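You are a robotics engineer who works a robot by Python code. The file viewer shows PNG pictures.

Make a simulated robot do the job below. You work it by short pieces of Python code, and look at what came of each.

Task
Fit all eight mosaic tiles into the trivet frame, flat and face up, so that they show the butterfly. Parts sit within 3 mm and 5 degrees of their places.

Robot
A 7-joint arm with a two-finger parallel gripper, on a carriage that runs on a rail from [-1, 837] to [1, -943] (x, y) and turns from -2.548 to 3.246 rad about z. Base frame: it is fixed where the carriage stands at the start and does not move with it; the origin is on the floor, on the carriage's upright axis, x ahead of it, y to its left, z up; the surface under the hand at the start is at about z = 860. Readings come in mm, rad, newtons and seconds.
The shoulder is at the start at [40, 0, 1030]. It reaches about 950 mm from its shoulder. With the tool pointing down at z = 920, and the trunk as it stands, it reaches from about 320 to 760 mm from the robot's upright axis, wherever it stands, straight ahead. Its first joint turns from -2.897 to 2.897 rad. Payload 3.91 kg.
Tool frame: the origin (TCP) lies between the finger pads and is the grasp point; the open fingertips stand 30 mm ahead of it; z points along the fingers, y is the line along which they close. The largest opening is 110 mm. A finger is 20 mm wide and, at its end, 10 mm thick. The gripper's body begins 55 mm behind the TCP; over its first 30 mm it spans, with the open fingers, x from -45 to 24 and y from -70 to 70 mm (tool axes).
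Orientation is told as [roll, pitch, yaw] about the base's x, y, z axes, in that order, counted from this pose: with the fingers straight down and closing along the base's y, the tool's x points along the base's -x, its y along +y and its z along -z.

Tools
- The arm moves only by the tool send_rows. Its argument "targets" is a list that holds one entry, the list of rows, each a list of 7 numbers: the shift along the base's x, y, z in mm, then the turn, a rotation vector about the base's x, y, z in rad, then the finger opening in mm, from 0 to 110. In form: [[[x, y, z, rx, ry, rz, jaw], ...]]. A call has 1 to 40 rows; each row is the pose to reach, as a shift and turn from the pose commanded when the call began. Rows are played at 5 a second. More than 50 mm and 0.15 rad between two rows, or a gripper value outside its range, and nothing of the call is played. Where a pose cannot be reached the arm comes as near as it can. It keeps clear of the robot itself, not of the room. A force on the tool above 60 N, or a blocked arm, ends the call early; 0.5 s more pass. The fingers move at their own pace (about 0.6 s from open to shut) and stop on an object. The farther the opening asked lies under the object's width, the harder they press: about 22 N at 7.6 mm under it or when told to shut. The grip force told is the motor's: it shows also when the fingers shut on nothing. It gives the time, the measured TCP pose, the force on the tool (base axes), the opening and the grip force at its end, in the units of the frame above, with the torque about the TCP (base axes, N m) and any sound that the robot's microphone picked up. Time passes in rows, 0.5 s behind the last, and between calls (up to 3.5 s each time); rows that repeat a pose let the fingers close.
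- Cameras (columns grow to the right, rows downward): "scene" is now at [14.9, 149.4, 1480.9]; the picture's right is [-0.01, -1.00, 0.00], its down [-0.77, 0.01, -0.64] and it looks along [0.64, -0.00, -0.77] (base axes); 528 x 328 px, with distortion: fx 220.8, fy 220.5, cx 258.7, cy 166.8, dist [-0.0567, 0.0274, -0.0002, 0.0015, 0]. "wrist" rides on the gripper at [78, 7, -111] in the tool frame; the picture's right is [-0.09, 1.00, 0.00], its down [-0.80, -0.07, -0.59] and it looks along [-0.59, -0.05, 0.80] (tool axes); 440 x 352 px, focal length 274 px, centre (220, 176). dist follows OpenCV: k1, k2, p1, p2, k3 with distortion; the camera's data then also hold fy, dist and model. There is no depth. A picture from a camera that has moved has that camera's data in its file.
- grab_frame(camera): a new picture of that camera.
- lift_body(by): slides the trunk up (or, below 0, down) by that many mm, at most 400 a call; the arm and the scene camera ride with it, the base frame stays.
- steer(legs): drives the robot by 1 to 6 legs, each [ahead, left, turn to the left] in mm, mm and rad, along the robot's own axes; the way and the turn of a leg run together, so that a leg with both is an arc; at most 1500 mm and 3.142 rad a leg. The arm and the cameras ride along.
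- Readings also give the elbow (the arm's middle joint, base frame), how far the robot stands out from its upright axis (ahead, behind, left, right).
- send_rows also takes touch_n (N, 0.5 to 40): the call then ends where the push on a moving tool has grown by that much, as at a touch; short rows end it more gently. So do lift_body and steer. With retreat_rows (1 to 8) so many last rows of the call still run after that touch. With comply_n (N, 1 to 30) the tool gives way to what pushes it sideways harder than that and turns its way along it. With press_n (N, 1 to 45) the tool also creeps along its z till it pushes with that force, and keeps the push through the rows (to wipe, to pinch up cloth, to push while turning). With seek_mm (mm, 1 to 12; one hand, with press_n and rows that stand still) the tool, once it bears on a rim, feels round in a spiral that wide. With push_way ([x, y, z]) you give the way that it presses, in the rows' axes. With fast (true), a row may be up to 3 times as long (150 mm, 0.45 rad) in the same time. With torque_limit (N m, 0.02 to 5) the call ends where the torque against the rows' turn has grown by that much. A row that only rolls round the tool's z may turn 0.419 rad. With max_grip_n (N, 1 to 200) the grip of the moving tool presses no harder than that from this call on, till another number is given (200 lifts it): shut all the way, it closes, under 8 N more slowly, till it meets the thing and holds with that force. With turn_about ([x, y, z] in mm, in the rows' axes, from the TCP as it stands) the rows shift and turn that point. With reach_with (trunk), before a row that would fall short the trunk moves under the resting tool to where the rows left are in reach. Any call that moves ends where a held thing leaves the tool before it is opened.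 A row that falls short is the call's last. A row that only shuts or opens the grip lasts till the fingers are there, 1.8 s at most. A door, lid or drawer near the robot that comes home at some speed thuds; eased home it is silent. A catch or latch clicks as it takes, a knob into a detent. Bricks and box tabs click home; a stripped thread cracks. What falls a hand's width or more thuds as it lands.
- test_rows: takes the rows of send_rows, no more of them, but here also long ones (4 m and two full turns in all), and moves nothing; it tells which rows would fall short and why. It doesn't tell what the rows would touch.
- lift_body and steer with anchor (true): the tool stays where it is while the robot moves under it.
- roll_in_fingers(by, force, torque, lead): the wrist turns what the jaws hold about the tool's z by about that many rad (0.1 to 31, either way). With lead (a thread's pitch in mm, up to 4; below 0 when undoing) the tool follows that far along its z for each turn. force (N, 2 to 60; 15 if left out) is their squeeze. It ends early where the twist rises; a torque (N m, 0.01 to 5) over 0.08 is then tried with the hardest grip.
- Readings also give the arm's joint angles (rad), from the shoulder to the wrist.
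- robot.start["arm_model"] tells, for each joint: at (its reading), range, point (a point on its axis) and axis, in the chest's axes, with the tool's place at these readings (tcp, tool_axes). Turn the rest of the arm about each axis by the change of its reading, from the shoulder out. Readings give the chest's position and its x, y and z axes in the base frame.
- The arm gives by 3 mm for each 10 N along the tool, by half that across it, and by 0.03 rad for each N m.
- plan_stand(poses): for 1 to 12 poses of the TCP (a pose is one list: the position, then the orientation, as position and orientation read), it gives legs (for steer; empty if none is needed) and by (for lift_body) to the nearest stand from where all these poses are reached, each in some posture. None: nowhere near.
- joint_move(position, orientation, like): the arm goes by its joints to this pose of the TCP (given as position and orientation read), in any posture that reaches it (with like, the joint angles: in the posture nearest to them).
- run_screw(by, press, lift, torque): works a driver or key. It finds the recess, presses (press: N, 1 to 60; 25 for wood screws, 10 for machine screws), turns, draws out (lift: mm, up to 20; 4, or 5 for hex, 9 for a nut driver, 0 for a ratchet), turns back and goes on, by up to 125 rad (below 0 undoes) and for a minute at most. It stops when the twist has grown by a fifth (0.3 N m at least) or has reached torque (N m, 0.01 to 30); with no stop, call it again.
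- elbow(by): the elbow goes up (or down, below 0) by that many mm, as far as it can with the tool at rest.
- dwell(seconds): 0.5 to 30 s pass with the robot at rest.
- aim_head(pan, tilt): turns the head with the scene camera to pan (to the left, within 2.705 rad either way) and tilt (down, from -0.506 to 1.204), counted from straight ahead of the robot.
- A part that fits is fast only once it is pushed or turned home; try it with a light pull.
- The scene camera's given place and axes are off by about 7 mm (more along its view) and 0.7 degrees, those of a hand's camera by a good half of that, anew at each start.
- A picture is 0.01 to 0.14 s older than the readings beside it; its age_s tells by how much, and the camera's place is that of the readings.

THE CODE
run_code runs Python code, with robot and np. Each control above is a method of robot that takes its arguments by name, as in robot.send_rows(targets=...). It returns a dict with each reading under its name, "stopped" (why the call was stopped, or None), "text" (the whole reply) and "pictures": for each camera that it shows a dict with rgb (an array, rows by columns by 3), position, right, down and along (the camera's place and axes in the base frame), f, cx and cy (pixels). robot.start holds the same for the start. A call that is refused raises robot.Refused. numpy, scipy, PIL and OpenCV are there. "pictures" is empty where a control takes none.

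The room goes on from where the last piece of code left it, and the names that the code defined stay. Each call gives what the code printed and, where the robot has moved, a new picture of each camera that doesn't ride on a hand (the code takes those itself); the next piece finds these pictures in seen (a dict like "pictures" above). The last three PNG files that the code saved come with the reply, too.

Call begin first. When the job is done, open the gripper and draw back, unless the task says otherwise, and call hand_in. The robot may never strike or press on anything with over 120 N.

Request:
begin()

```text
The code runs in /workdir/runs/start0.
t: 0.0
position: [423.7, -78.2, 1104.3]
orientation: [0.0, 0.0, 0.0]
ft_force: [0.5, -1.3, 0.1]
wrist_torque: [-0.02, 0.03, 0.01]
gripper_width: 109.9
grip_force: 0.0
joint angles: [-0.021, 0.016, -0.225, 1.943, 0.003, 1.185, -0.204]
elbow: [82.4, -8.0, 1406.4]
trunk travel left (down, up): [-475.0, 115.0]
robot x, y, heading: [-2.2, 0.2, -0.003]
stands out: [470.0, 209.0, 1047.0, 1153.0]
chest position: [0.4, 0.8, 1031.7]
chest axes: [[1.0, 0.0, 0.0], [0.0, 1.0, 0.0], [0.0, 0.0, 1.0]]
head pan, tilt: [-0.007, 0.871]
at 0 s; pictures: scene
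```

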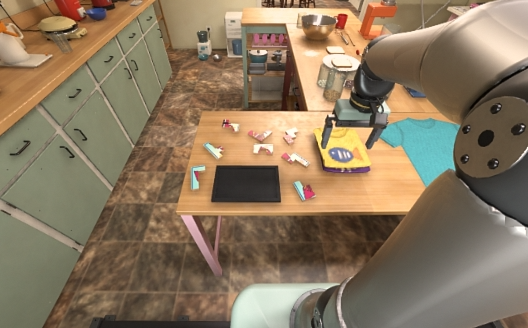

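```python
import numpy as np, cv2, os, json
from PIL import Image
print(os.getcwd())
print({k:(v if k!='pictures' else list(v.keys())) for k,v in robot.start.items()})
s=robot.grab_frame(camera='scene')
print(s.keys())
p=s['pictures']['scene']
print({k:v for k,v in p.items() if k!='rgb'})
Image.fromarray(p['rgb']).crop((160,90,400,230)).resize((1440,840),Image.LANCZOS).save('a.png')
w=robot.grab_frame(camera='wrist')['pictures']['wrist']
print({k:v for k,v in w.items() if k!='rgb'})
Image.fromarray(w['rgb']).resize((880,704),Image.LANCZOS).save('b.png')
```

```text
/workdir/runs/start0
{'stopped': None, 'text': 't: 0.0\nposition: [423.7, -78.2, 1104.3]\norientation: [0.0, 0.0, 0.0]\nft_force: [0.5, -1.3, 0.1]\nwrist_torque: [-0.02, 0.03, 0.01]\ngripper_width: 109.9\ngrip_force: 0.0\njoint angles: [-0.021, 0.016, -0.225, 1.943, 0.003, 1.185, -0.204]\nelbow: [82.4, -8.0, 1406.4]\ntrunk travel left (down, up): [-475.0, 115.0]\nrobot x, y, heading: [-2.2, 0.2, -0.003]\nstands out: [470.0, 209.0, 1047.0, 1153.0]\nchest position: [0.4, 0.8, 1031.7]\nchest axes: [[1.0, 0.0, 0.0], [0.0, 1.0, 0.0], [0.0, 0.0, 1.0]]\nhead pan, tilt: [-0.007, 0.871]', 't': 0.0, 'position': [423.7, -78.2, 1104.3], 'orientation': [0.0, 0.0, 0.0], 'ft_force': [0.5, -1.3, 0.1], 'wrist_torque': [-0.02, 0.03, 0.01], 'gripper_width': 109.9, 'grip_force': 0.0, 'joint angles': [-0.021, 0.016, -0.225, 1.943, 0.003, 1.185, -0.204], 'elbow': [82.4, -8.0, 1406.4], 'trunk travel left (down, up)': [-475.0, 115.0], 'robot x, y, heading': [-2.2, 0.2, -0.003], 'stands out': [470.0, 209.0, 1047.0, 1153.0], 'chest position': [0.4, 0.8, 1031.7], 'chest axes': [[1.0, 0.0, 0.0], [0.0, 1.0, 0.0], [0.0, 0.0, 1.0]], 'head pan, tilt': [-0.007, 0.871], 'pictures': ['scene', 'wrist'], 'arm_model': {'at': [-0.02129, 0.01518, -0.22462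, 1.94185, 0.00367, 1.18473, -0.20473], 'range': [[-2.86234, 2.86234], [-1.46608, 2.05949], [-2.56563, 2.56563], [0.03491, 2.56563], [-2.86234, 2.86234], [-2.00713, 2.00713], [-3.00197, 3.00197]], 'point': [[40.0, 0.0, -160.0], [40.0, 0.0, 0.0], [41.7, 0.0, 114.0], [82.8, -7.5, 379.4], [201.3, -31.9, 371.0], [423.3, -78.0, 278.9], [423.3, -78.0, 208.9]], 'axis': [[0.0, 0.0, -1.0], [-0.0213, 0.9998, 0.0], [0.0152, 0.0003, 0.9999], [0.2018, 0.9794, -0.0034], [0.9071, -0.1882, -0.3765], [0.2032, 0.9791, 0.0], [0.0001, 0.0, -1.0]], 'slides': [False, False, False, False, False, False, False], 'tcp': [423.3, -78.0, 73.9], 'tool_axes': [[-1.0, 0.0, -0.0001], [0.0, 1.0, 0.0], [0.0001, 0.0, -1.0]]}}
dict_keys(['stopped', 'text', 'taken', 'pictures'])
{'position': array([  14.9,  149.4, 1480.9]), 'right': array([-0.0073, -1.    ,  0.    ]), 'down': array([-0.7652,  0.0056, -0.6437]), 'along': array([ 0.6437, -0.0047, -0.7652]), 'f': 220.8, 'cx': 258.7, 'cy': 166.8, 'fy': 220.5, 'dist': array([-0.0567,  0.0274, -0.0002,  0.0015,  0.    ]), 'model': 'radial', 'age_s': 0.037}
{'position': array([ 344.8,  -70.6, 1216.1]), 'right': array([0.087 , 0.9962, 0.0013]), 'down': array([ 0.8006, -0.0706,  0.595 ]), 'along': array([ 0.5927, -0.0508, -0.8038]), 'f': 274.1, 'cx': 220.0, 'cy': 176.0, 'age_s': 0.038}
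at 0 s; pictures: a.png, b.png
```

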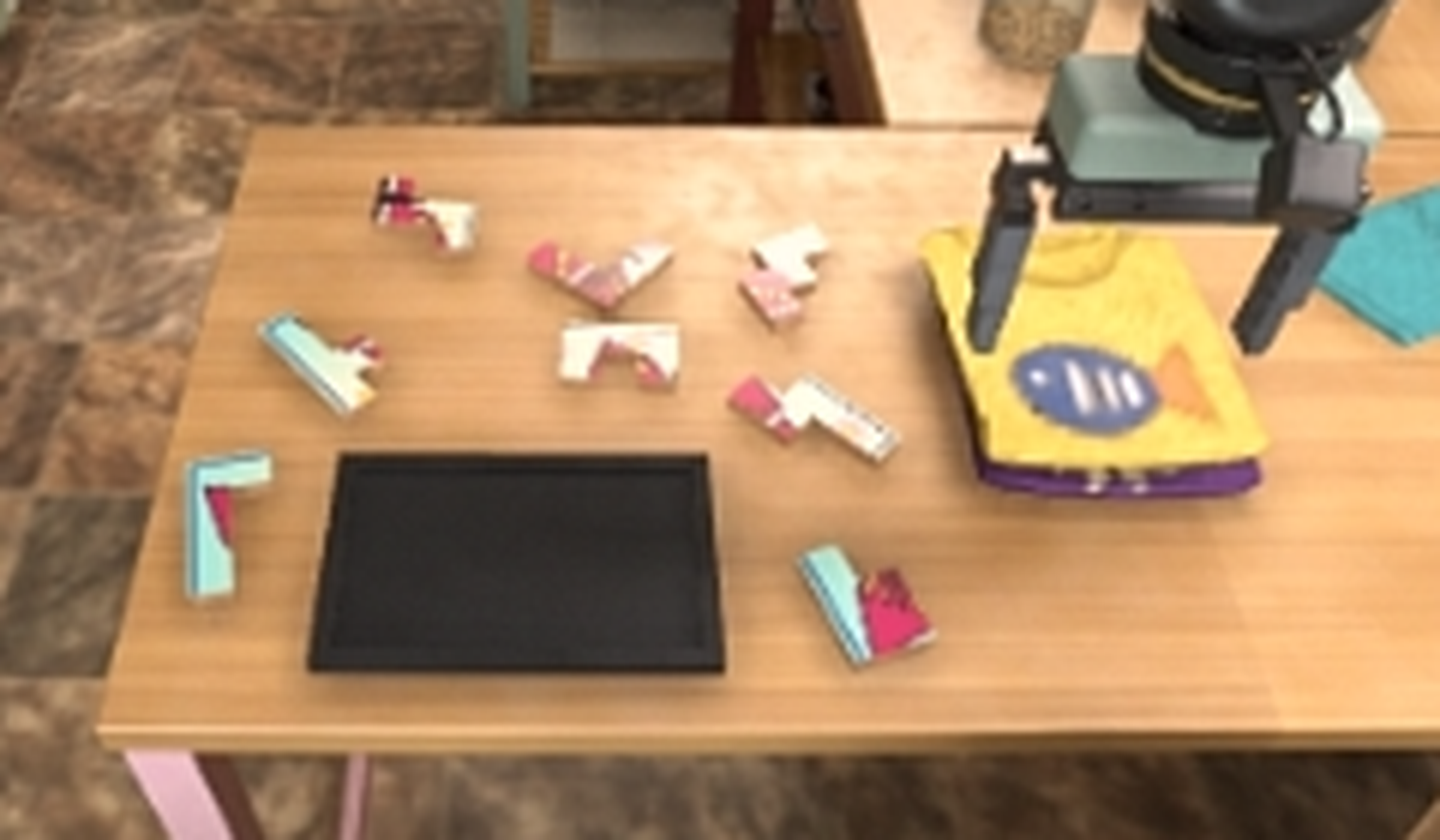

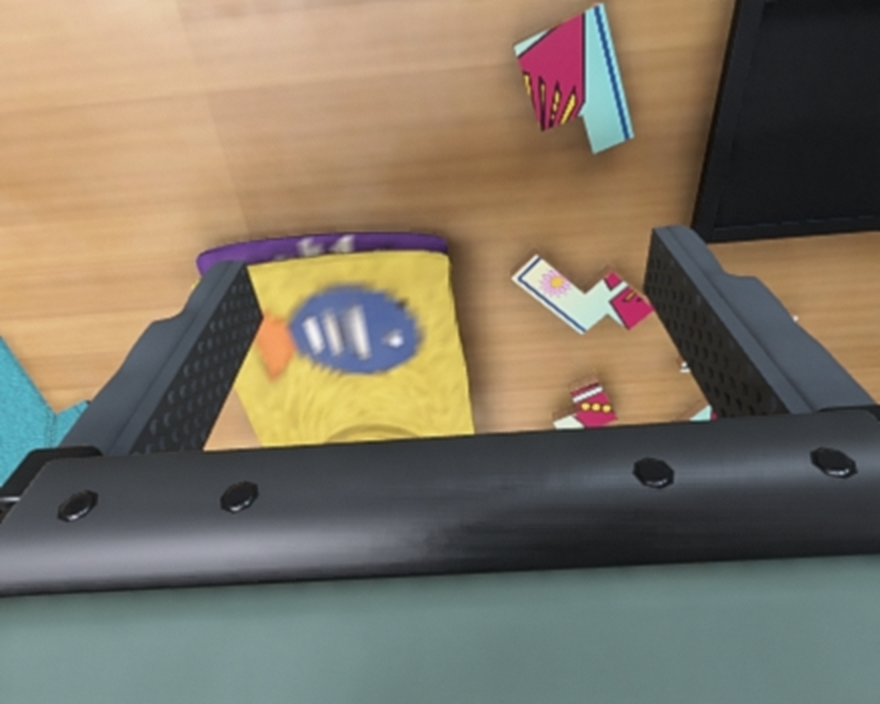

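```python
from scipy.spatial.transform import Rotation as Rot
def proj(p,P):
    P=np.asarray(P,float); d=P-np.asarray(p['position'])
    x=d@p['right']; y=d@p['down']; z=d@p['along']
    x=x/z; y=y/z
    if 'dist' in p:
        k1,k2,p1,p2,k3=p['dist']; r2=x*x+y*y
        rad=1+k1*r2+k2*r2**2+k3*r2**3
        x,y=x*rad+2*p1*x*y+p2*(r2+2*x*x), y*rad+p1*(r2+2*y*y)+2*p2*x*y
    return np.stack([p['cx']+p['f']*x,p['cy']+p.get('fy',p['f'])*y],-1)
def ray(p,uv):
    uv=np.asarray(uv,float).reshape(-1,2)
    K=np.array([[p['f'],0,p['cx']],[0,p.get('fy',p['f']),p['cy']],[0,0,1]])
    n=cv2.undistortPoints(uv.reshape(-1,1,2),K,np.asarray(p.get('dist',np.zeros(5)),float)).reshape(-1,2)
    return n[:,:1]*p['right']+n[:,1:]*p['down']+p['along']
def unproj(p,uv,z):
    r=ray(p,uv); o=np.asarray(p['position'])
    return o+r*((z-o[2])/r[:,2:3])
def ortho(p,x0,x1,y0,y1,z,s=2,interp=cv2.INTER_CUBIC):
    # picture: up=+x, left=+y
    xs=x1-(np.arange(int((x1-x0)*s))+.5)/s; ys=y1-(np.arange(int((y1-y0)*s))+.5)/s
    X,Y=np.meshgrid(xs,ys,indexing='ij')
    uv=proj(p,np.stack([X,Y,np.full_like(X,z)],-1)).astype(np.float32)
    return cv2.remap(p['rgb'],uv[...,0],uv[...,1],interp)
def grid(im,x0,x1,y0,y1,s,step=50):
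    im=im.copy()
    for x in np.arange(np.ceil(x0/step)*step,x1,step):
        r=int((x1-x)*s); cv2.line(im,(0,r),(12,r),(255,255,0),1); cv2.putText(im,str(int(x)),(14,r+4),0,0.4,(255,255,0),1)
        for y in np.arange(np.ceil(y0/step)*step,y1,step):
            c=int((y1-y)*s); cv2.drawMarker(im,(c,r),(0,255,0),cv2.MARKER_CROSS,5,1)
    for y in np.arange(np.ceil(y0/step)*step,y1,step):
        c=int((y1-y)*s); cv2.line(im,(c,0),(c,12),(255,255,0),1); cv2.putText(im,str(int(y)),(c-10,24),0,0.4,(255,255,0),1)
    return im
sc0=p
im=ortho(p,330,880,-150,450,866,2)
Image.fromarray(grid(im,330,880,-150,450,2)).save('a.png')
im=ortho(w,330,880,-150,450,866,2)
Image.fromarray(grid(im,330,880,-150,450,2)).save('b.png')
```

```text
at 0 s; pictures: a.png, b.png
```

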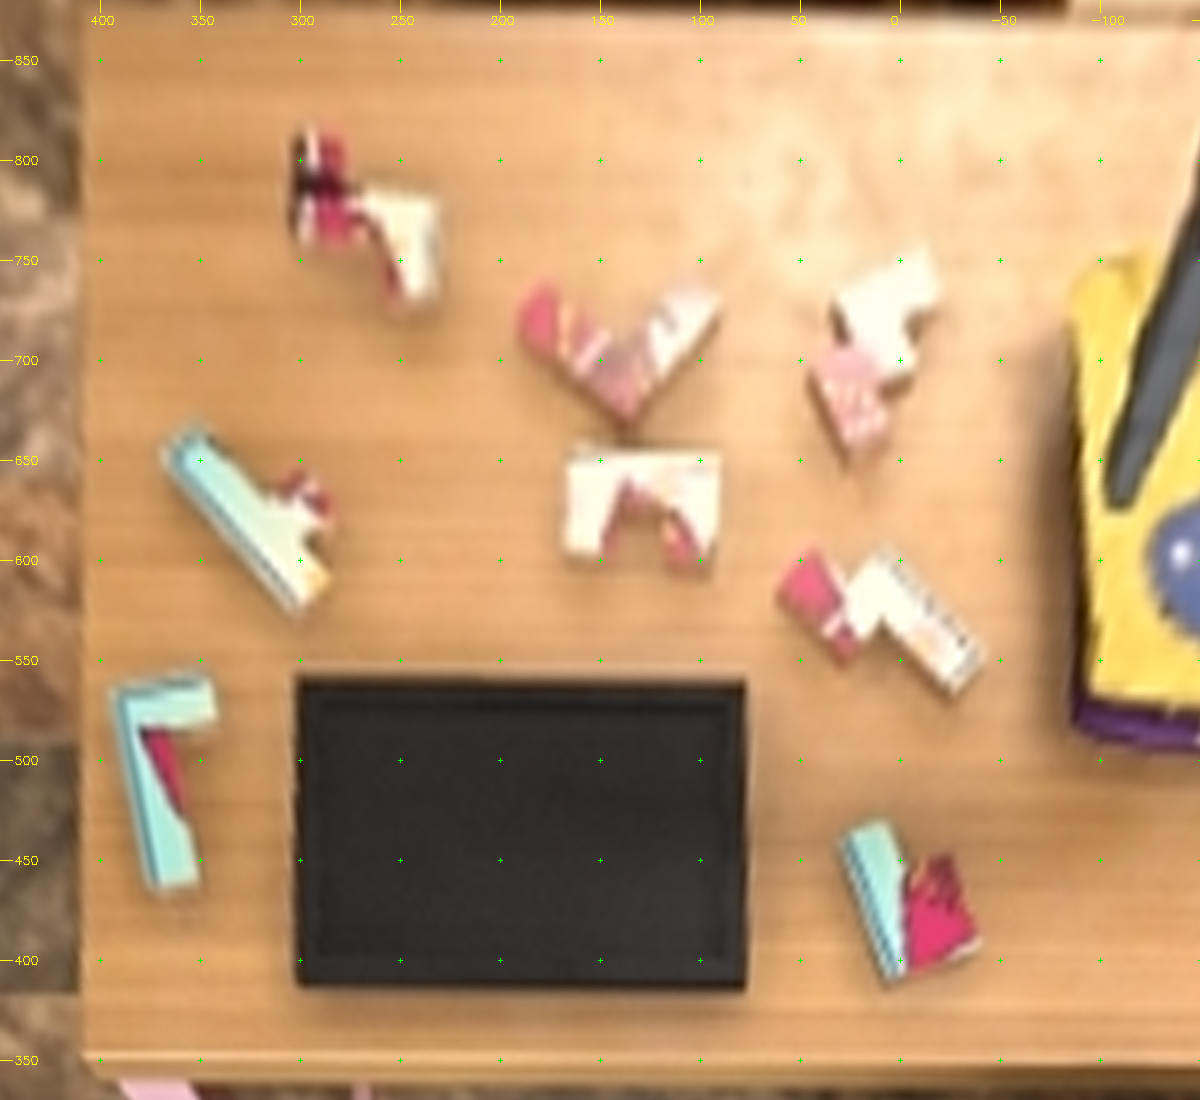

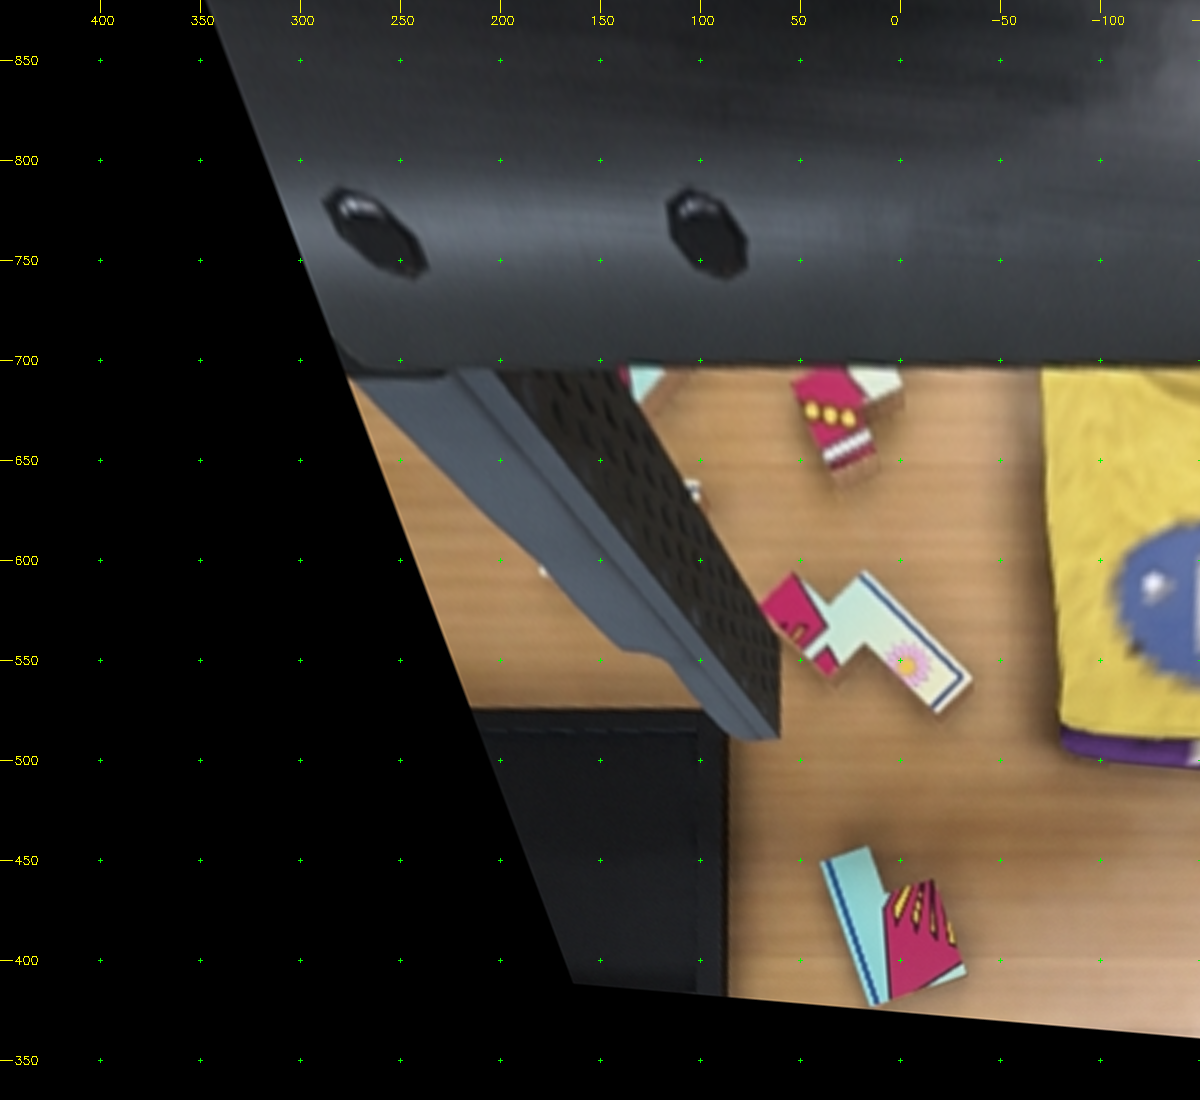

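```python
r=robot.steer(legs=[[0,190,0]])
print(r['text'])
```

```text
t: 1.7
position: [422.9, 109.2, 1103.1]
orientation: [0.0, 0.0, -0.002]
ft_force: [0.4, -0.1, 0.7]
wrist_torque: [-0.01, -0.01, 0.01]
gripper_width: 109.9
grip_force: 0.0
joint angles: [-0.021, 0.016, -0.225, 1.943, 0.003, 1.185, -0.204]
elbow: [86.1, 178.9, 1408.0]
trunk travel left (down, up): [-475.0, 115.0]
robot x, y, heading: [2.9, 185.4, -0.002]
stands out: [470.0, 209.0, 860.0, 1340.0]
chest position: [-1.2, 187.4, 1030.7]
chest axes: [[1.0, -0.0014, 0.0], [0.0014, 1.0, -0.0002], [0.0, 0.0002, 1.0]]
head pan, tilt: [-0.007, 0.871]
at 2 s; pictures: scene
```

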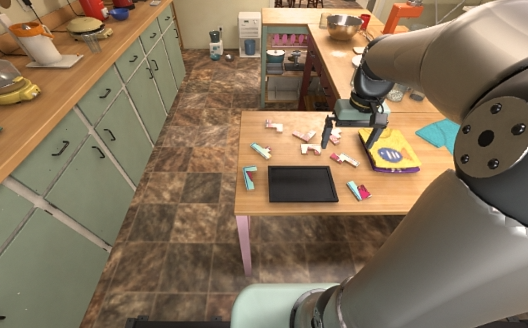

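```python
import pickle
R0=np.diag([-1.,1,-1])
def Rof(o): return Rot.from_euler('xyz',o).as_matrix()
class St: pass
S=St(); S.pos=np.array([422.9,109.2,1103.8]); S.R=Rof([0,0,-0.001]); S.jaw=110.; S.last=r; S.log=[]
def brief(r):
    print('t',r['t'],'pos',r['position'],'ori',r['orientation'],'F',r['ft_force'],'T',r['wrist_torque'],'w',r['gripper_width'],'g',r['grip_force'],'stop',r['stopped'], 'd',np.round(np.array(r['position'])-S.pos,1))
def mkrows(wps,step=40,astep=0.12,hold=0):
    rows=[]; p0=S.pos.copy(); Ra=S.R.copy(); j0=S.jaw
    for (pos,R,jaw) in wps:
        pos=np.array(pos,float)
        rv=Rot.from_matrix(R@Ra.T).as_rotvec()
        n=max(1,int(np.ceil(np.linalg.norm(pos-p0)/step)),int(np.ceil(np.linalg.norm(rv)/astep)))
        for i in range(1,n+1):
            t=i/n
            Ri=Rot.from_rotvec(rv*t).as_matrix()@Ra
            rows.append([*(p0+(pos-p0)*t-S.pos),*Rot.from_matrix(Ri@S.R.T).as_rotvec(),jaw])
        p0=pos; Ra=R
    rows+= [rows[-1]]*hold
    return [[float(x) for x in r] for r in rows]
def go(pos=None,ori=None,jaw=None,step=40,astep=0.12,hold=2,quiet=False,**kw):
    pos=S.pos.copy() if pos is None else np.array(pos,float)
    R=S.R if ori is None else (Rof(ori) if np.ndim(ori)==1 else ori)
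    jaw=S.jaw if jaw is None else jaw
    rows=mkrows([(pos,R,jaw)],step,astep,hold)
    assert len(rows)<=40,len(rows)
    r=robot.send_rows(targets=[rows],**kw)
    S.jaw=jaw; S.last=r
    if r['stopped']:
        S.pos=np.array(r['position'],float); S.R=Rof(r['orientation'])
        print(r['text'])
    else:
        S.pos=pos; S.R=R
    S.log.append((S.pos.copy(),S.R.copy(),{k:v for k,v in r.items() if k!='pictures'}))
    if not quiet: brief(r)
    return r
def test(pos,ori):
    R=Rof(ori)
    rows=[[*map(float,np.array(pos)-S.pos),*map(float,Rot.from_matrix(R@S.R.T).as_rotvec()),S.jaw]]
    return robot.test_rows(targets=[rows])['text']
shots=[]
def shot(tag='',n=1):
    g=robot.grab_frame(camera='wrist'); p=dict(g['pictures']['wrist'])
    if n>1:
        acc=p['rgb'].astype(float)
        for i in range(n-1): acc+=robot.grab_frame(camera='wrist')['pictures']['wrist']['rgb']
        p['rgb']=np.clip(acc/n+.5,0,255).astype(np.uint8)
    p['tag']=tag; p['cmd']=(S.pos.copy(),S.R.copy()); p['meas']=(np.array(S.last['position']),np.array(S.last['orientation'])); p['jaw']=S.last['gripper_width']; p['q']=S.last['joint angles']
    shots.append(p); return p
def save(p,fn,k=2):
    im=p['rgb'] if isinstance(p,dict) else p
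    Image.fromarray(im).resize((int(im.shape[1]*k),int(im.shape[0]*k)),Image.LANCZOS).save(fn)
for P in ([790,260,895],[770,260,895],[760,260,950],[400,190,895]):
    print(P,test(P,[0,0,0]))
r=go([470,190,1050],[0,0,0]); print(r['text']); print(r['pictures'].keys())
p=shot('a'); save(p,'a.png')
r=go([630,190,1050],[0,0,0]); p=shot('b'); save(p,'b.png')
```

```text
[790, 260, 895] would fall short: row 1 (row 1: the arm is stretched; short by 16.0 mm and 0.0 rad; no clear posture reaches the last pose from here; it does with the tool turned by [0.367, -0.367, 0.0] rad about the base axes; with reach_with the robot looks for a place from which the rows are in reach)
[770, 260, 895] every row is in reach
[760, 260, 950] every row is in reach
[400, 190, 895] every row is in reach
t 3.4 pos [470.2, 189.5, 1051.5] ori [0.0, 0.0, -0.002] F [-0.3, 0.4, -0.6] T [0.01, 0.0, -0.04] w 109.9 g 0.1 stop None d [ 0.2 -0.5  1.5]
t: 3.4
position: [470.2, 189.5, 1051.5]
orientation: [0.0, 0.0, -0.002]
ft_force: [-0.3, 0.4, -0.6]
mean force: [0.31, 0.23, 0.07]
wrist_torque: [0.01, 0.0, -0.04]
gripper_width: 109.9
grip_force: 0.1
joint angles: [-0.126, 0.159, -0.133, 1.923, 0.024, 1.061, -0.017]
elbow: [135.6, 193.9, 1398.5]
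joints allow a turn about the tool's z of: [3.142, -2.967]
trunk travel left (down, up): [-475.0, 115.0]
robot x, y, heading: [-3.0, 183.7, 0.001]
stands out: [514.0, 209.0, 860.0, 1341.0]
chest position: [-1.2, 187.9, 1030.7]
chest axes: [[1.0, -0.0014, 0.0], [0.0014, 1.0, 0.0], [0.0, 0.0, 1.0]]
head pan, tilt: [-0.007, 0.871]
dict_keys([])
t 4.8 pos [630.5, 187.7, 1050.1] ori [0.0, 0.002, -0.002] F [1.0, 0.0, -0.4] T [0.0, 0.02, 0.0] w 109.9 g 0.1 stop None d [ 0.5 -2.3  0.1]
at 5 s; pictures: scene, a.png, b.png
```

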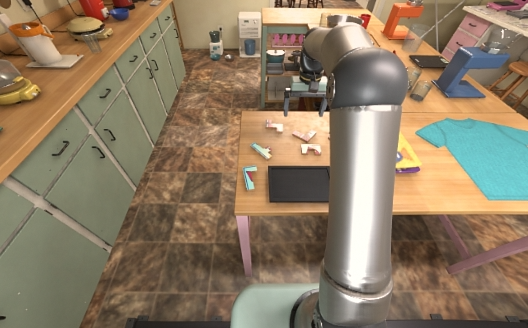

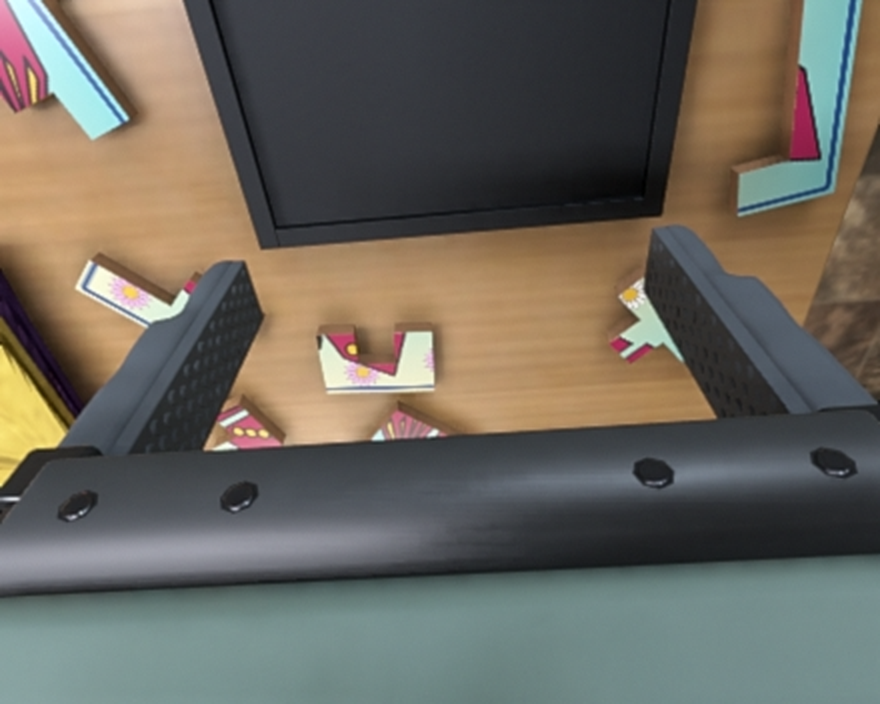

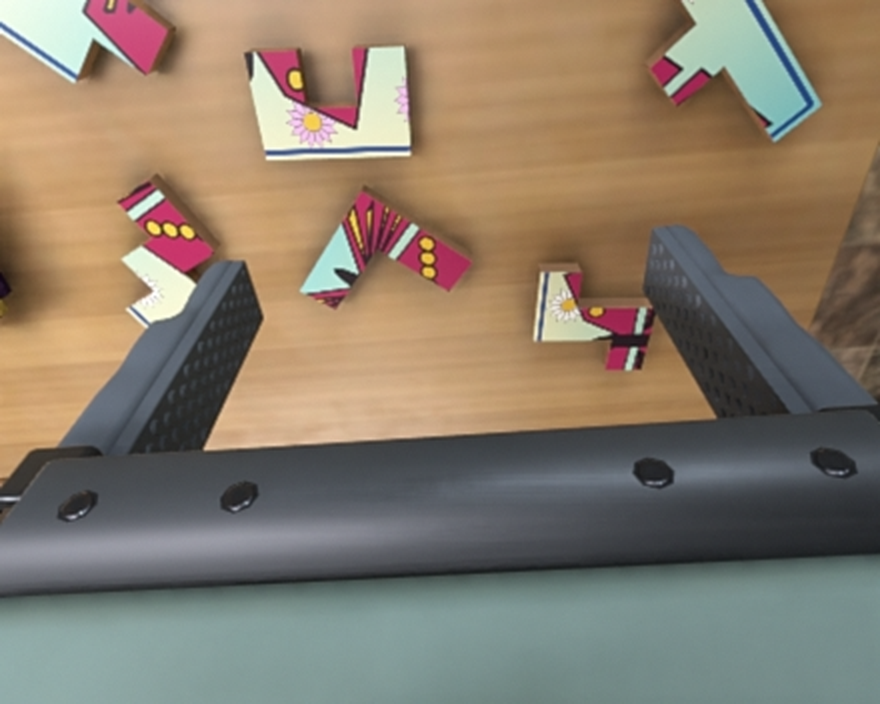

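```python
T0={'Z':(762,270),'V':(690,148),'W':(695,18),'U':(615,135),'N':(560,18),'P':(425,8),'L':(480,378),'Y':(610,330)}
close={}
for k,(x,y) in T0.items():
    go([x,y,960],[0,0,0],hold=3)
    close[k]=shot('close'+k,n=3)
ims=[]
for k in T0:
    x,y=T0[k]
    im=ortho(close[k],x-65,x+65,y-65,y+65,872,3.5)
    cv2.putText(im,k,(5,25),0,0.9,(0,0,255),2); ims.append(im)
Image.fromarray(np.vstack([np.hstack(ims[:4]),np.hstack(ims[4:])])).save('a.png')
```

```text
t 6.7 pos [765.1, 270.4, 961.0] ori [0.0, 0.0, -0.002] F [-0.8, 0.4, -1.6] T [0.02, 0.0, -0.01] w 109.9 g 0.1 stop None d [3.1 0.4 1. ]
t 8.2 pos [689.7, 147.6, 960.6] ori [0.0, 0.0, -0.002] F [0.4, 0.5, -0.3] T [-0.02, 0.0, 0.0] w 109.9 g 0.0 stop None d [-0.3 -0.4  0.6]
t 9.7 pos [695.5, 16.9, 962.2] ori [0.0, 0.0, -0.002] F [0.2, 0.1, 0.5] T [-0.01, -0.02, 0.0] w 109.9 g 0.0 stop None d [ 0.5 -1.1  2.2]
t 11.2 pos [615.7, 134.4, 959.5] ori [0.0, 0.0, -0.002] F [0.9, -0.8, -0.5] T [-0.03, 0.02, 0.0] w 109.9 g 0.1 stop None d [ 0.7 -0.6 -0.5]
t 12.7 pos [561.8, 17.3, 960.3] ori [0.0, 0.0, -0.002] F [0.5, -0.4, -0.6] T [-0.01, -0.01, 0.02] w 109.9 g 0.2 stop None d [ 1.8 -0.7  0.3]
t 14.2 pos [425.4, 7.5, 961.1] ori [0.0, 0.0, -0.002] F [0.0, 0.2, 0.0] T [-0.05, -0.01, 0.01] w 109.9 g 0.0 stop None d [ 0.4 -0.5  1.1]
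t 16.9 pos [480.5, 376.8, 961.1] ori [0.0, 0.0, -0.002] F [0.4, 0.8, 0.5] T [0.0, -0.04, 0.02] w 109.9 g 0.0 stop None d [ 0.5 -1.2  1.1]
t 18.6 pos [610.4, 328.4, 961.6] ori [0.0, 0.0, -0.002] F [0.0, 0.1, -0.6] T [-0.01, -0.01, -0.03] w 109.9 g 0.0 stop None d [ 0.4 -1.6  1.6]
at 19 s; pictures: scene, a.png
```

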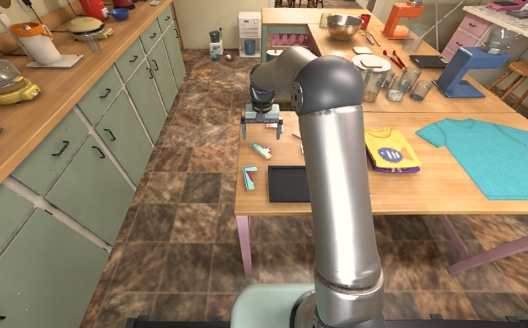

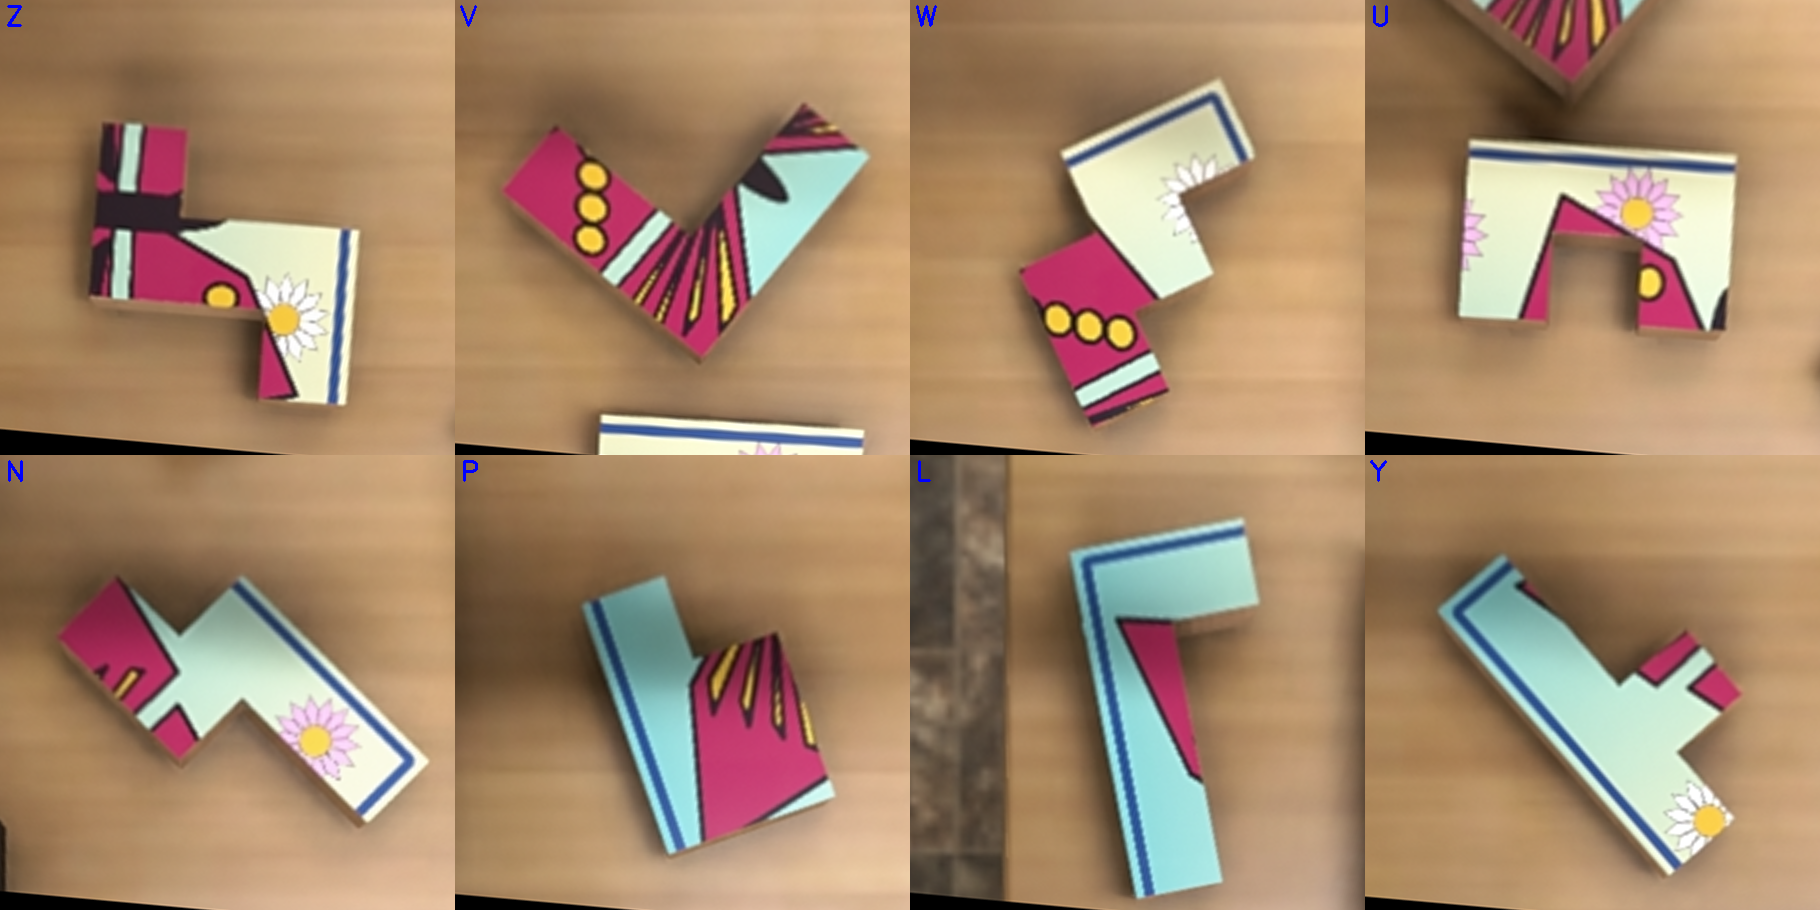

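```python
VP={'Z':[(104,122),(187,128),(181,218),(359,230),(345,405),(259,399),(264,310),(91,297)],
'V':[(556,126),(501,190),(698,359),(870,155),(803,102),(690,234)],
'W':[(1220,78),(1060,153),(1098,232),(1019,268),(1093,427),(1169,390),(1135,313),(1214,273),(1180,195),(1255,157)],
'U':[(1469,139),(1458,317),(1546,321),(1552,233),(1641,238),(1637,326),(1725,331),(1737,155)],
'N':[(120,575),(58,637),(180,760),(243,700),(362,820),(428,760),(240,575),(180,635)],
'P':[(583,603),(668,855),(835,795),(777,631),(693,657),(664,576)],
'L':[(1070,551),(1137,898),(1222,881),(1172,620),(1259,603),(1242,518)],
'Y':[(1505,554),(1438,610),(1667,875),(1734,818),(1678,752),(1742,694),(1687,630),(1619,684)]}
def R2(t): return np.array([[np.cos(t),-np.sin(t)],[np.sin(t),np.cos(t)]])
tiles={}
for k,v in VP.items():
    v=np.array(v,float)%455
    W=np.stack([T0[k][0]+(227.5-v[:,1])/3.5,T0[k][1]+(227.5-v[:,0])/3.5],1)
    if np.sum(W[:,0]*np.roll(W[:,1],-1)-W[:,1]*np.roll(W[:,0],-1))<0: W=W[::-1]
    e=np.roll(W,-1,0)-W; th=np.angle(np.sum(np.linalg.norm(e,axis=1)**2*np.exp(4j*np.arctan2(e[:,1],e[:,0]))))/4
    L=W@R2(th); L-=L.min(0); G=np.round(L/25.2).astype(int)
    cells=[(i,j) for i in range(5) for j in range(5) if cv2.pointPolygonTest(G.astype(np.float32).reshape(-1,1,2),(i+.5,j+.5),False)>0]
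    org=(W-(G*25.)@R2(th).T).mean(0)
    tiles[k]=dict(G=G,cells=cells,th=th,org=org)
    print(k,np.degrees(th).round(1),org.round(1),cells)
def rotc(cells,n):
    c=np.array(cells)+.5
    c=c@np.round(R2(n*np.pi/2)).T
    return c
NX,NY=5,8
pl={}
for k,t in tiles.items():
    pl[k]=[]; seen_=set()
    for n in range(4):
        c=rotc(t['cells'],n)
        for dx in range(-5,12):
            for dy in range(-5,14):
                cc=np.floor(c+[dx,dy]).astype(int)
                if cc.min()>=0 and cc[:,0].max()<NX and cc[:,1].max()<NY:
                    pl[k].append((sum(1<<int(a+b*NX) for a,b in cc),n,dx,dy))
sols=[]
def solve(mask,rem,cur):
    if not rem: sols.append(dict(cur)); return
    low=(~mask)&(mask+1)
    for k in rem:
        for m,n,dx,dy in pl[k]:
            if m&low and not m&mask:
                cur[k]=(n,dx,dy); solve(mask|m,[q for q in rem if q!=k],cur); del cur[k]
solve(0,list(tiles),{})
print(len(sols))
def render(sol,s=2.0):
    H,Wd=int(125*s),int(200*s); out=np.zeros((H,Wd,3),np.uint8)
    X,Y=np.meshgrid(125-(np.arange(H)+.5)/s,200-(np.arange(Wd)+.5)/s,indexing='ij')
    for k,(n,dx,dy) in sol.items():
        t=tiles[k]; L=(np.stack([X,Y],-1)-[dx*25,dy*25])@R2(n*np.pi/2)
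        ci=np.floor(L/25).astype(int); m=np.zeros((H,Wd),bool)
        for c in t['cells']: m|=(ci[...,0]==c[0])&(ci[...,1]==c[1])
        Wp=L@R2(t['th']).T+t['org']
        uv=proj(close[k],np.concatenate([Wp,np.full((H,Wd,1),872.)],-1)).astype(np.float32)
        im=cv2.remap(close[k]['rgb'],uv[...,0],uv[...,1],cv2.INTER_CUBIC); out[m]=im[m]
    return out
ims=[np.pad(render(s_),((5,5),(5,5),(0,0))) for s_ in sols[:24]]
while len(ims)%4: ims.append(ims[0]*0)
Image.fromarray(np.vstack([np.hstack(ims[i:i+4]) for i in range(0,len(ims),4)])).save('a.png')
for s_ in sols[:24]: print(s_)
```

```text
Z -4.1 [711.6 236.4] [(0, 0), (1, 0), (1, 1), (1, 2), (2, 2)]
V -40.1 [652.5 142.9] [(0, 0), (0, 1), (0, 2), (1, 0), (2, 0)]
W 25.1 [669.7 -37.1] [(0, 2), (1, 1), (1, 2), (2, 0), (2, 1)]
U -3.5 [585.5  97.8] [(0, 0), (0, 2), (1, 0), (1, 1), (1, 2)]
N 44.9 [537.7 -39.1] [(0, 0), (1, 0), (2, 0), (2, 1), (3, 1)]
P 19.0 [392.7 -35.2] [(0, 0), (0, 1), (1, 0), (1, 1), (2, 1)]
L 10.9 [428.6 329.2] [(0, 1), (1, 1), (2, 1), (3, 0), (3, 1)]
Y 40.8 [587.6 270.7] [(0, 1), (1, 0), (1, 1), (2, 1), (3, 1)]
4
{'N': (0, 0, 0), 'L': (3, 3, 4), 'U': (2, 2, 4), 'V': (1, 4, 2), 'Z': (1, 3, 3), 'P': (3, 3, 7), 'W': (2, 3, 8), 'Y': (0, 1, 6)}
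{'N': (0, 0, 0), 'L': (3, 3, 4), 'U': (2, 2, 4), 'V': (1, 4, 2), 'Z': (3, 0, 6), 'P': (3, 3, 7), 'W': (2, 3, 8), 'Y': (0, 1, 6)}
{'Y': (2, 4, 2), 'W': (0, 2, 0), 'P': (1, 2, 1), 'Z': (1, 5, 2), 'V': (3, 1, 6), 'L': (1, 2, 4), 'U': (0, 3, 4), 'N': (2, 5, 8)}
{'Y': (2, 4, 2), 'W': (0, 2, 0), 'P': (1, 2, 1), 'Z': (3, 2, 5), 'V': (3, 1, 6), 'L': (1, 2, 4), 'U': (0, 3, 4), 'N': (2, 5, 8)}
at 19 s; pictures: a.png
```

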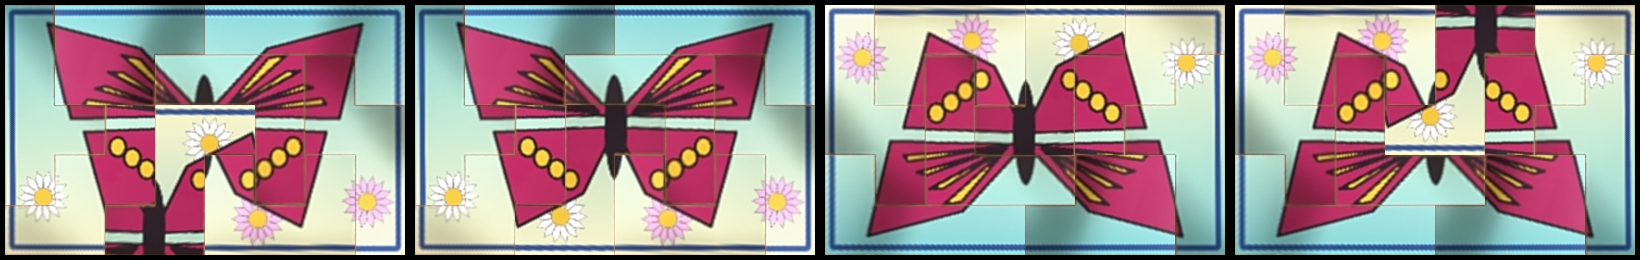

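```python
SOL=sols[1]
views=[([455,190,1010],0),([455,190,1010],0.8),([455,190,1010],1.57),([455,190,1010],2.6),([615,135,960],2.6),([615,135,990],1.57),([615,135,940],1.57),([615,135,940],0.7),([615,135,930],0),([615,135,940],-0.8),([615,135,960],-1.57),([615,135,990],-2.6),([455,190,1010],-2.6),([455,190,1010],-1.57)]
ims=[]
for P,yaw in views:
    go(P,[0,0,yaw],hold=3)
    p=shot('cal',n=3); ims.append(p['rgb'][:240])
while len(ims)%4: ims.append(ims[0]*0)
Image.fromarray(np.vstack([np.hstack(ims[i:i+4]) for i in range(0,len(ims),4)])).save('a.png')
print(S.last['text'])
```

```text
t 20.4 pos [455.1, 188.2, 1009.0] ori [0.0, 0.0, -0.002] F [0.3, 0.5, 0.7] T [0.01, 0.0, 0.0] w 109.9 g 0.2 stop None d [ 0.1 -1.8 -1. ]
t 22.5 pos [455.8, 189.4, 1010.6] ori [0.001, 0.001, 0.799] F [0.7, 0.3, -0.5] T [0.01, 0.0, 0.0] w 109.9 g 0.0 stop None d [ 0.8 -0.6  0.6]
t 24.6 pos [455.8, 189.2, 1010.7] ori [0.003, 0.001, 1.569] F [-0.5, -0.8, 0.1] T [-0.02, 0.0, 0.0] w 109.9 g 0.2 stop None d [ 0.8 -0.8  0.7]
t 27.1 pos [455.7, 189.3, 1010.7] ori [0.002, 0.0, 2.597] F [0.5, -0.1, 0.1] T [-0.01, 0.0, 0.02] w 109.9 g 0.1 stop None d [ 0.7 -0.7  0.7]
t 28.9 pos [615.6, 134.9, 959.5] ori [0.002, 0.0, 2.597] F [1.2, 0.2, 0.5] T [-0.01, -0.01, -0.02] w 109.9 g 0.0 stop None d [ 0.6 -0.1 -0.5]
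t 31.3 pos [615.9, 133.9, 991.3] ori [0.0, 0.0, 1.572] F [0.9, 0.6, 0.4] T [0.0, -0.01, 0.03] w 109.9 g 0.0 stop None d [ 0.9 -1.1  1.3]
t 32.5 pos [615.3, 133.5, 941.9] ori [0.0, 0.0, 1.572] F [-0.5, -0.2, -0.8] T [-0.02, 0.0, 0.03] w 109.9 g 0.2 stop None d [ 0.3 -1.5  1.9]
t 35.1 pos [615.3, 133.9, 941.0] ori [-0.002, -0.001, 0.696] F [0.7, 0.5, 0.4] T [0.0, -0.02, -0.03] w 109.9 g 0.1 stop None d [ 0.3 -1.1  1. ]
t 37.0 pos [615.2, 134.2, 929.2] ori [-0.001, -0.001, 0.002] F [0.4, -0.1, -0.3] T [0.03, 0.01, 0.01] w 109.9 g 0.0 stop None d [ 0.2 -0.8 -0.8]
t 39.1 pos [615.9, 133.9, 940.1] ori [0.0, -0.004, -0.8] F [0.2, 0.1, 0.2] T [0.02, 0.01, 0.02] w 109.9 g 0.2 stop None d [ 0.9 -1.1  0.1]
t 41.2 pos [616.8, 133.0, 958.8] ori [-0.001, -0.002, -1.569] F [-0.1, -0.1, 0.2] T [0.02, 0.01, -0.01] w 109.9 g 0.0 stop None d [ 1.8 -2.  -1.2]
t 43.7 pos [616.2, 133.9, 989.8] ori [0.0, -0.001, -2.601] F [1.1, -0.7, -0.7] T [-0.01, -0.02, -0.01] w 109.9 g 0.2 stop None d [ 1.2 -1.1 -0.2]
t 45.4 pos [455.8, 188.1, 1009.4] ori [0.001, -0.001, -2.6] F [0.3, 0.2, 0.1] T [0.0, 0.02, 0.02] w 109.9 g 0.1 stop None d [ 0.8 -1.9 -0.6]
t 47.9 pos [455.7, 188.5, 1009.5] ori [0.003, -0.001, -1.57] F [0.2, -0.5, 0.2] T [0.03, 0.01, 0.0] w 109.9 g 0.0 stop None d [ 0.7 -1.5 -0.5]
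t: 47.9
position: [455.7, 188.5, 1009.5]
orientation: [0.003, -0.001, -1.57]
ft_force: [0.2, -0.5, 0.2]
mean force: [-0.02, 0.22, -0.53]
wrist_torque: [0.03, 0.01, 0.0]
gripper_width: 109.9
grip_force: 0.0
joint angles: [-0.869, 0.286, -0.991, 2.032, 0.29, 0.969, 1.299]
elbow: [144.3, 264.3, 1391.0]
joints allow a turn about the tool's z of: [2.443, -4.538]
trunk travel left (down, up): [-475.0, 115.0]
robot x, y, heading: [-3.0, 183.7, 0.001]
stands out: [526.0, 209.0, 860.0, 1341.0]
chest position: [0.7, 188.4, 1029.6]
chest axes: [[1.0, -0.0014, 0.0], [0.0014, 1.0, 0.0], [0.0, 0.0, 1.0]]
head pan, tilt: [-0.007, 0.871]
at 48 s; pictures: scene, a.png
```

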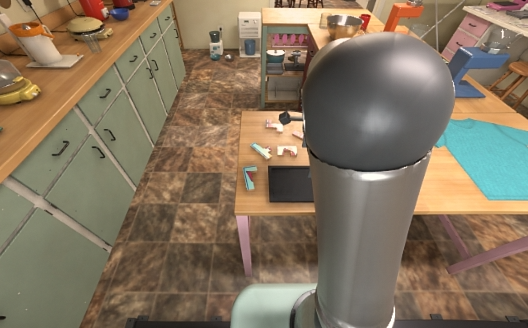

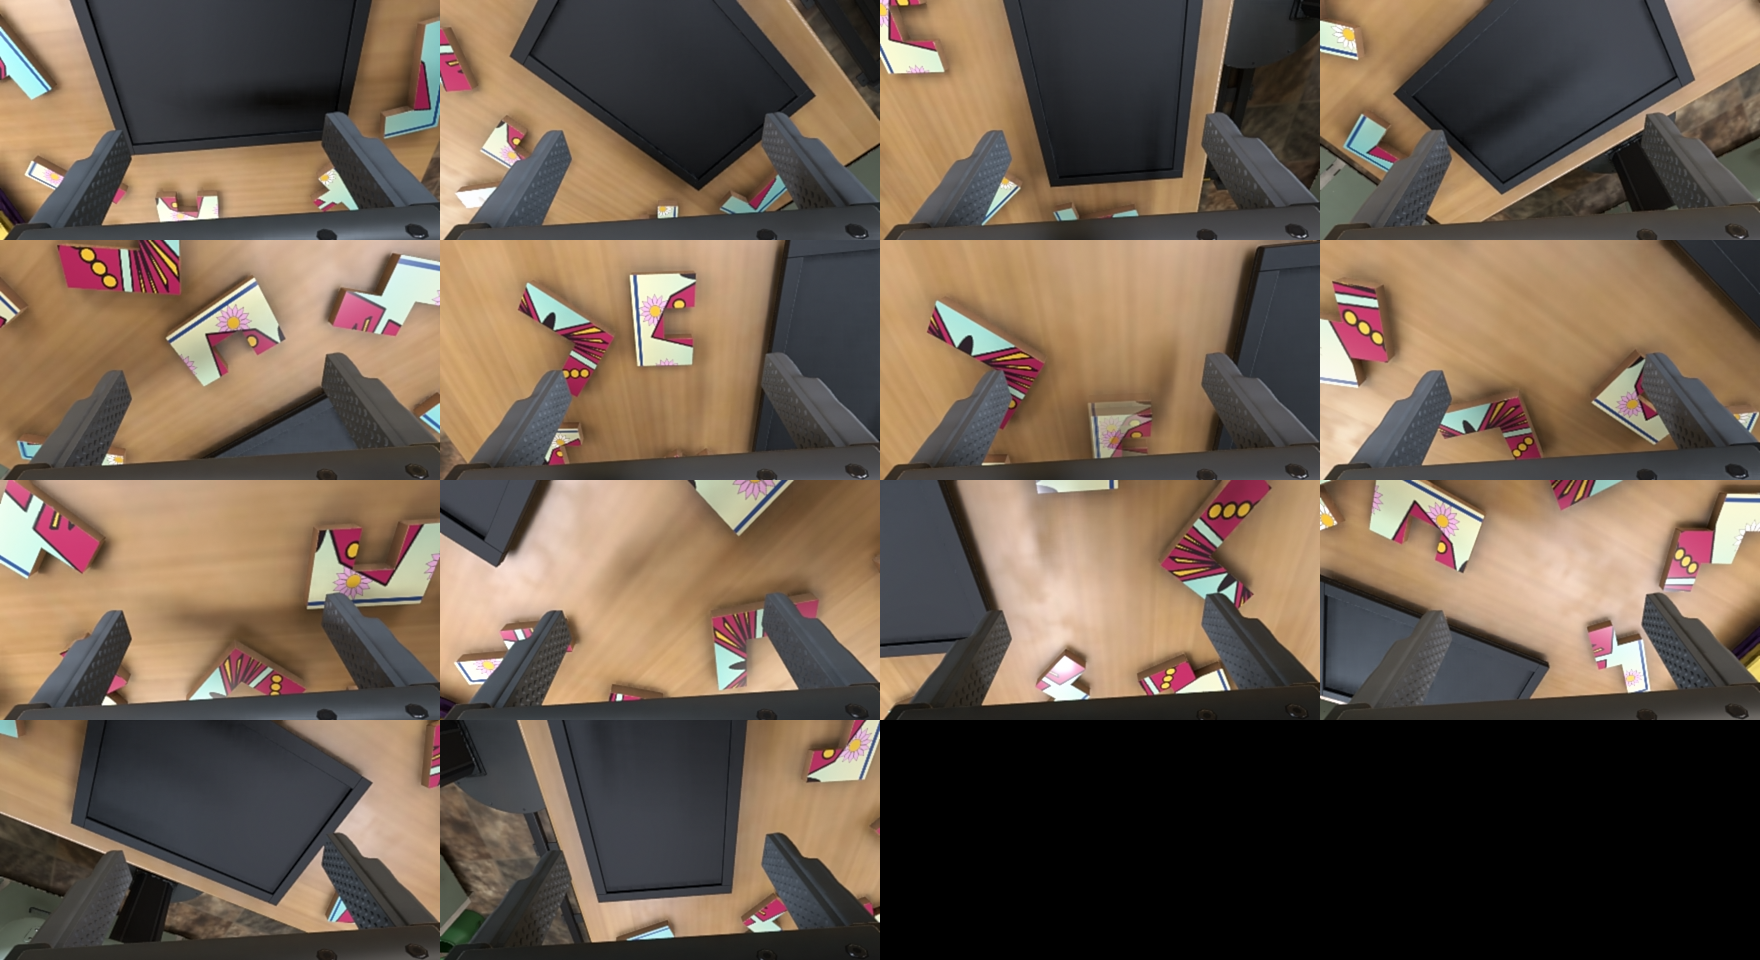

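```python
cal=[p for p in shots if p['tag']=='cal']
ims=[]
for i in range(4,12):
    im=grid(ortho(cal[i],520,750,0,300,872,1.5),520,750,0,300,1.5); cv2.putText(im,str(i+1),(5,50),0,0.9,(0,0,255),2); ims.append(im)
Image.fromarray(np.vstack([np.hstack(ims[:4]),np.hstack(ims[4:])])).save('a.png')
go([600,190,1080],[0,0,0],hold=3)
p=shot('ov'); save(p,'b.png')
print(S.last['text'])
```

```text
t 51.4 pos [600.9, 190.9, 1080.4] ori [-0.004, 0.003, -0.004] F [0.2, 1.3, -0.5] T [0.02, 0.03, 0.0] w 109.9 g 0.0 stop None d [0.9 0.9 0.4]
t: 51.4
position: [600.9, 190.9, 1080.4]
orientation: [-0.004, 0.003, -0.004]
ft_force: [0.2, 1.3, -0.5]
mean force: [0.51, 0.37, -0.08]
wrist_torque: [0.02, 0.03, 0.0]
gripper_width: 109.9
grip_force: 0.0
joint angles: [-0.391, 0.522, -0.574, 1.395, 0.279, 1.311, -0.194]
elbow: [248.4, 251.8, 1345.0]
joints allow a turn about the tool's z of: [3.665, -3.142]
trunk travel left (down, up): [-475.0, 115.0]
robot x, y, heading: [-3.0, 183.7, 0.001]
stands out: [647.0, 209.0, 860.0, 1341.0]
chest position: [0.7, 188.4, 1029.5]
chest axes: [[1.0, -0.0014, 0.0], [0.0014, 1.0, 0.0], [0.0, 0.0, 1.0]]
head pan, tilt: [-0.007, 0.871]
at 51 s; pictures: scene, a.png, b.png
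```

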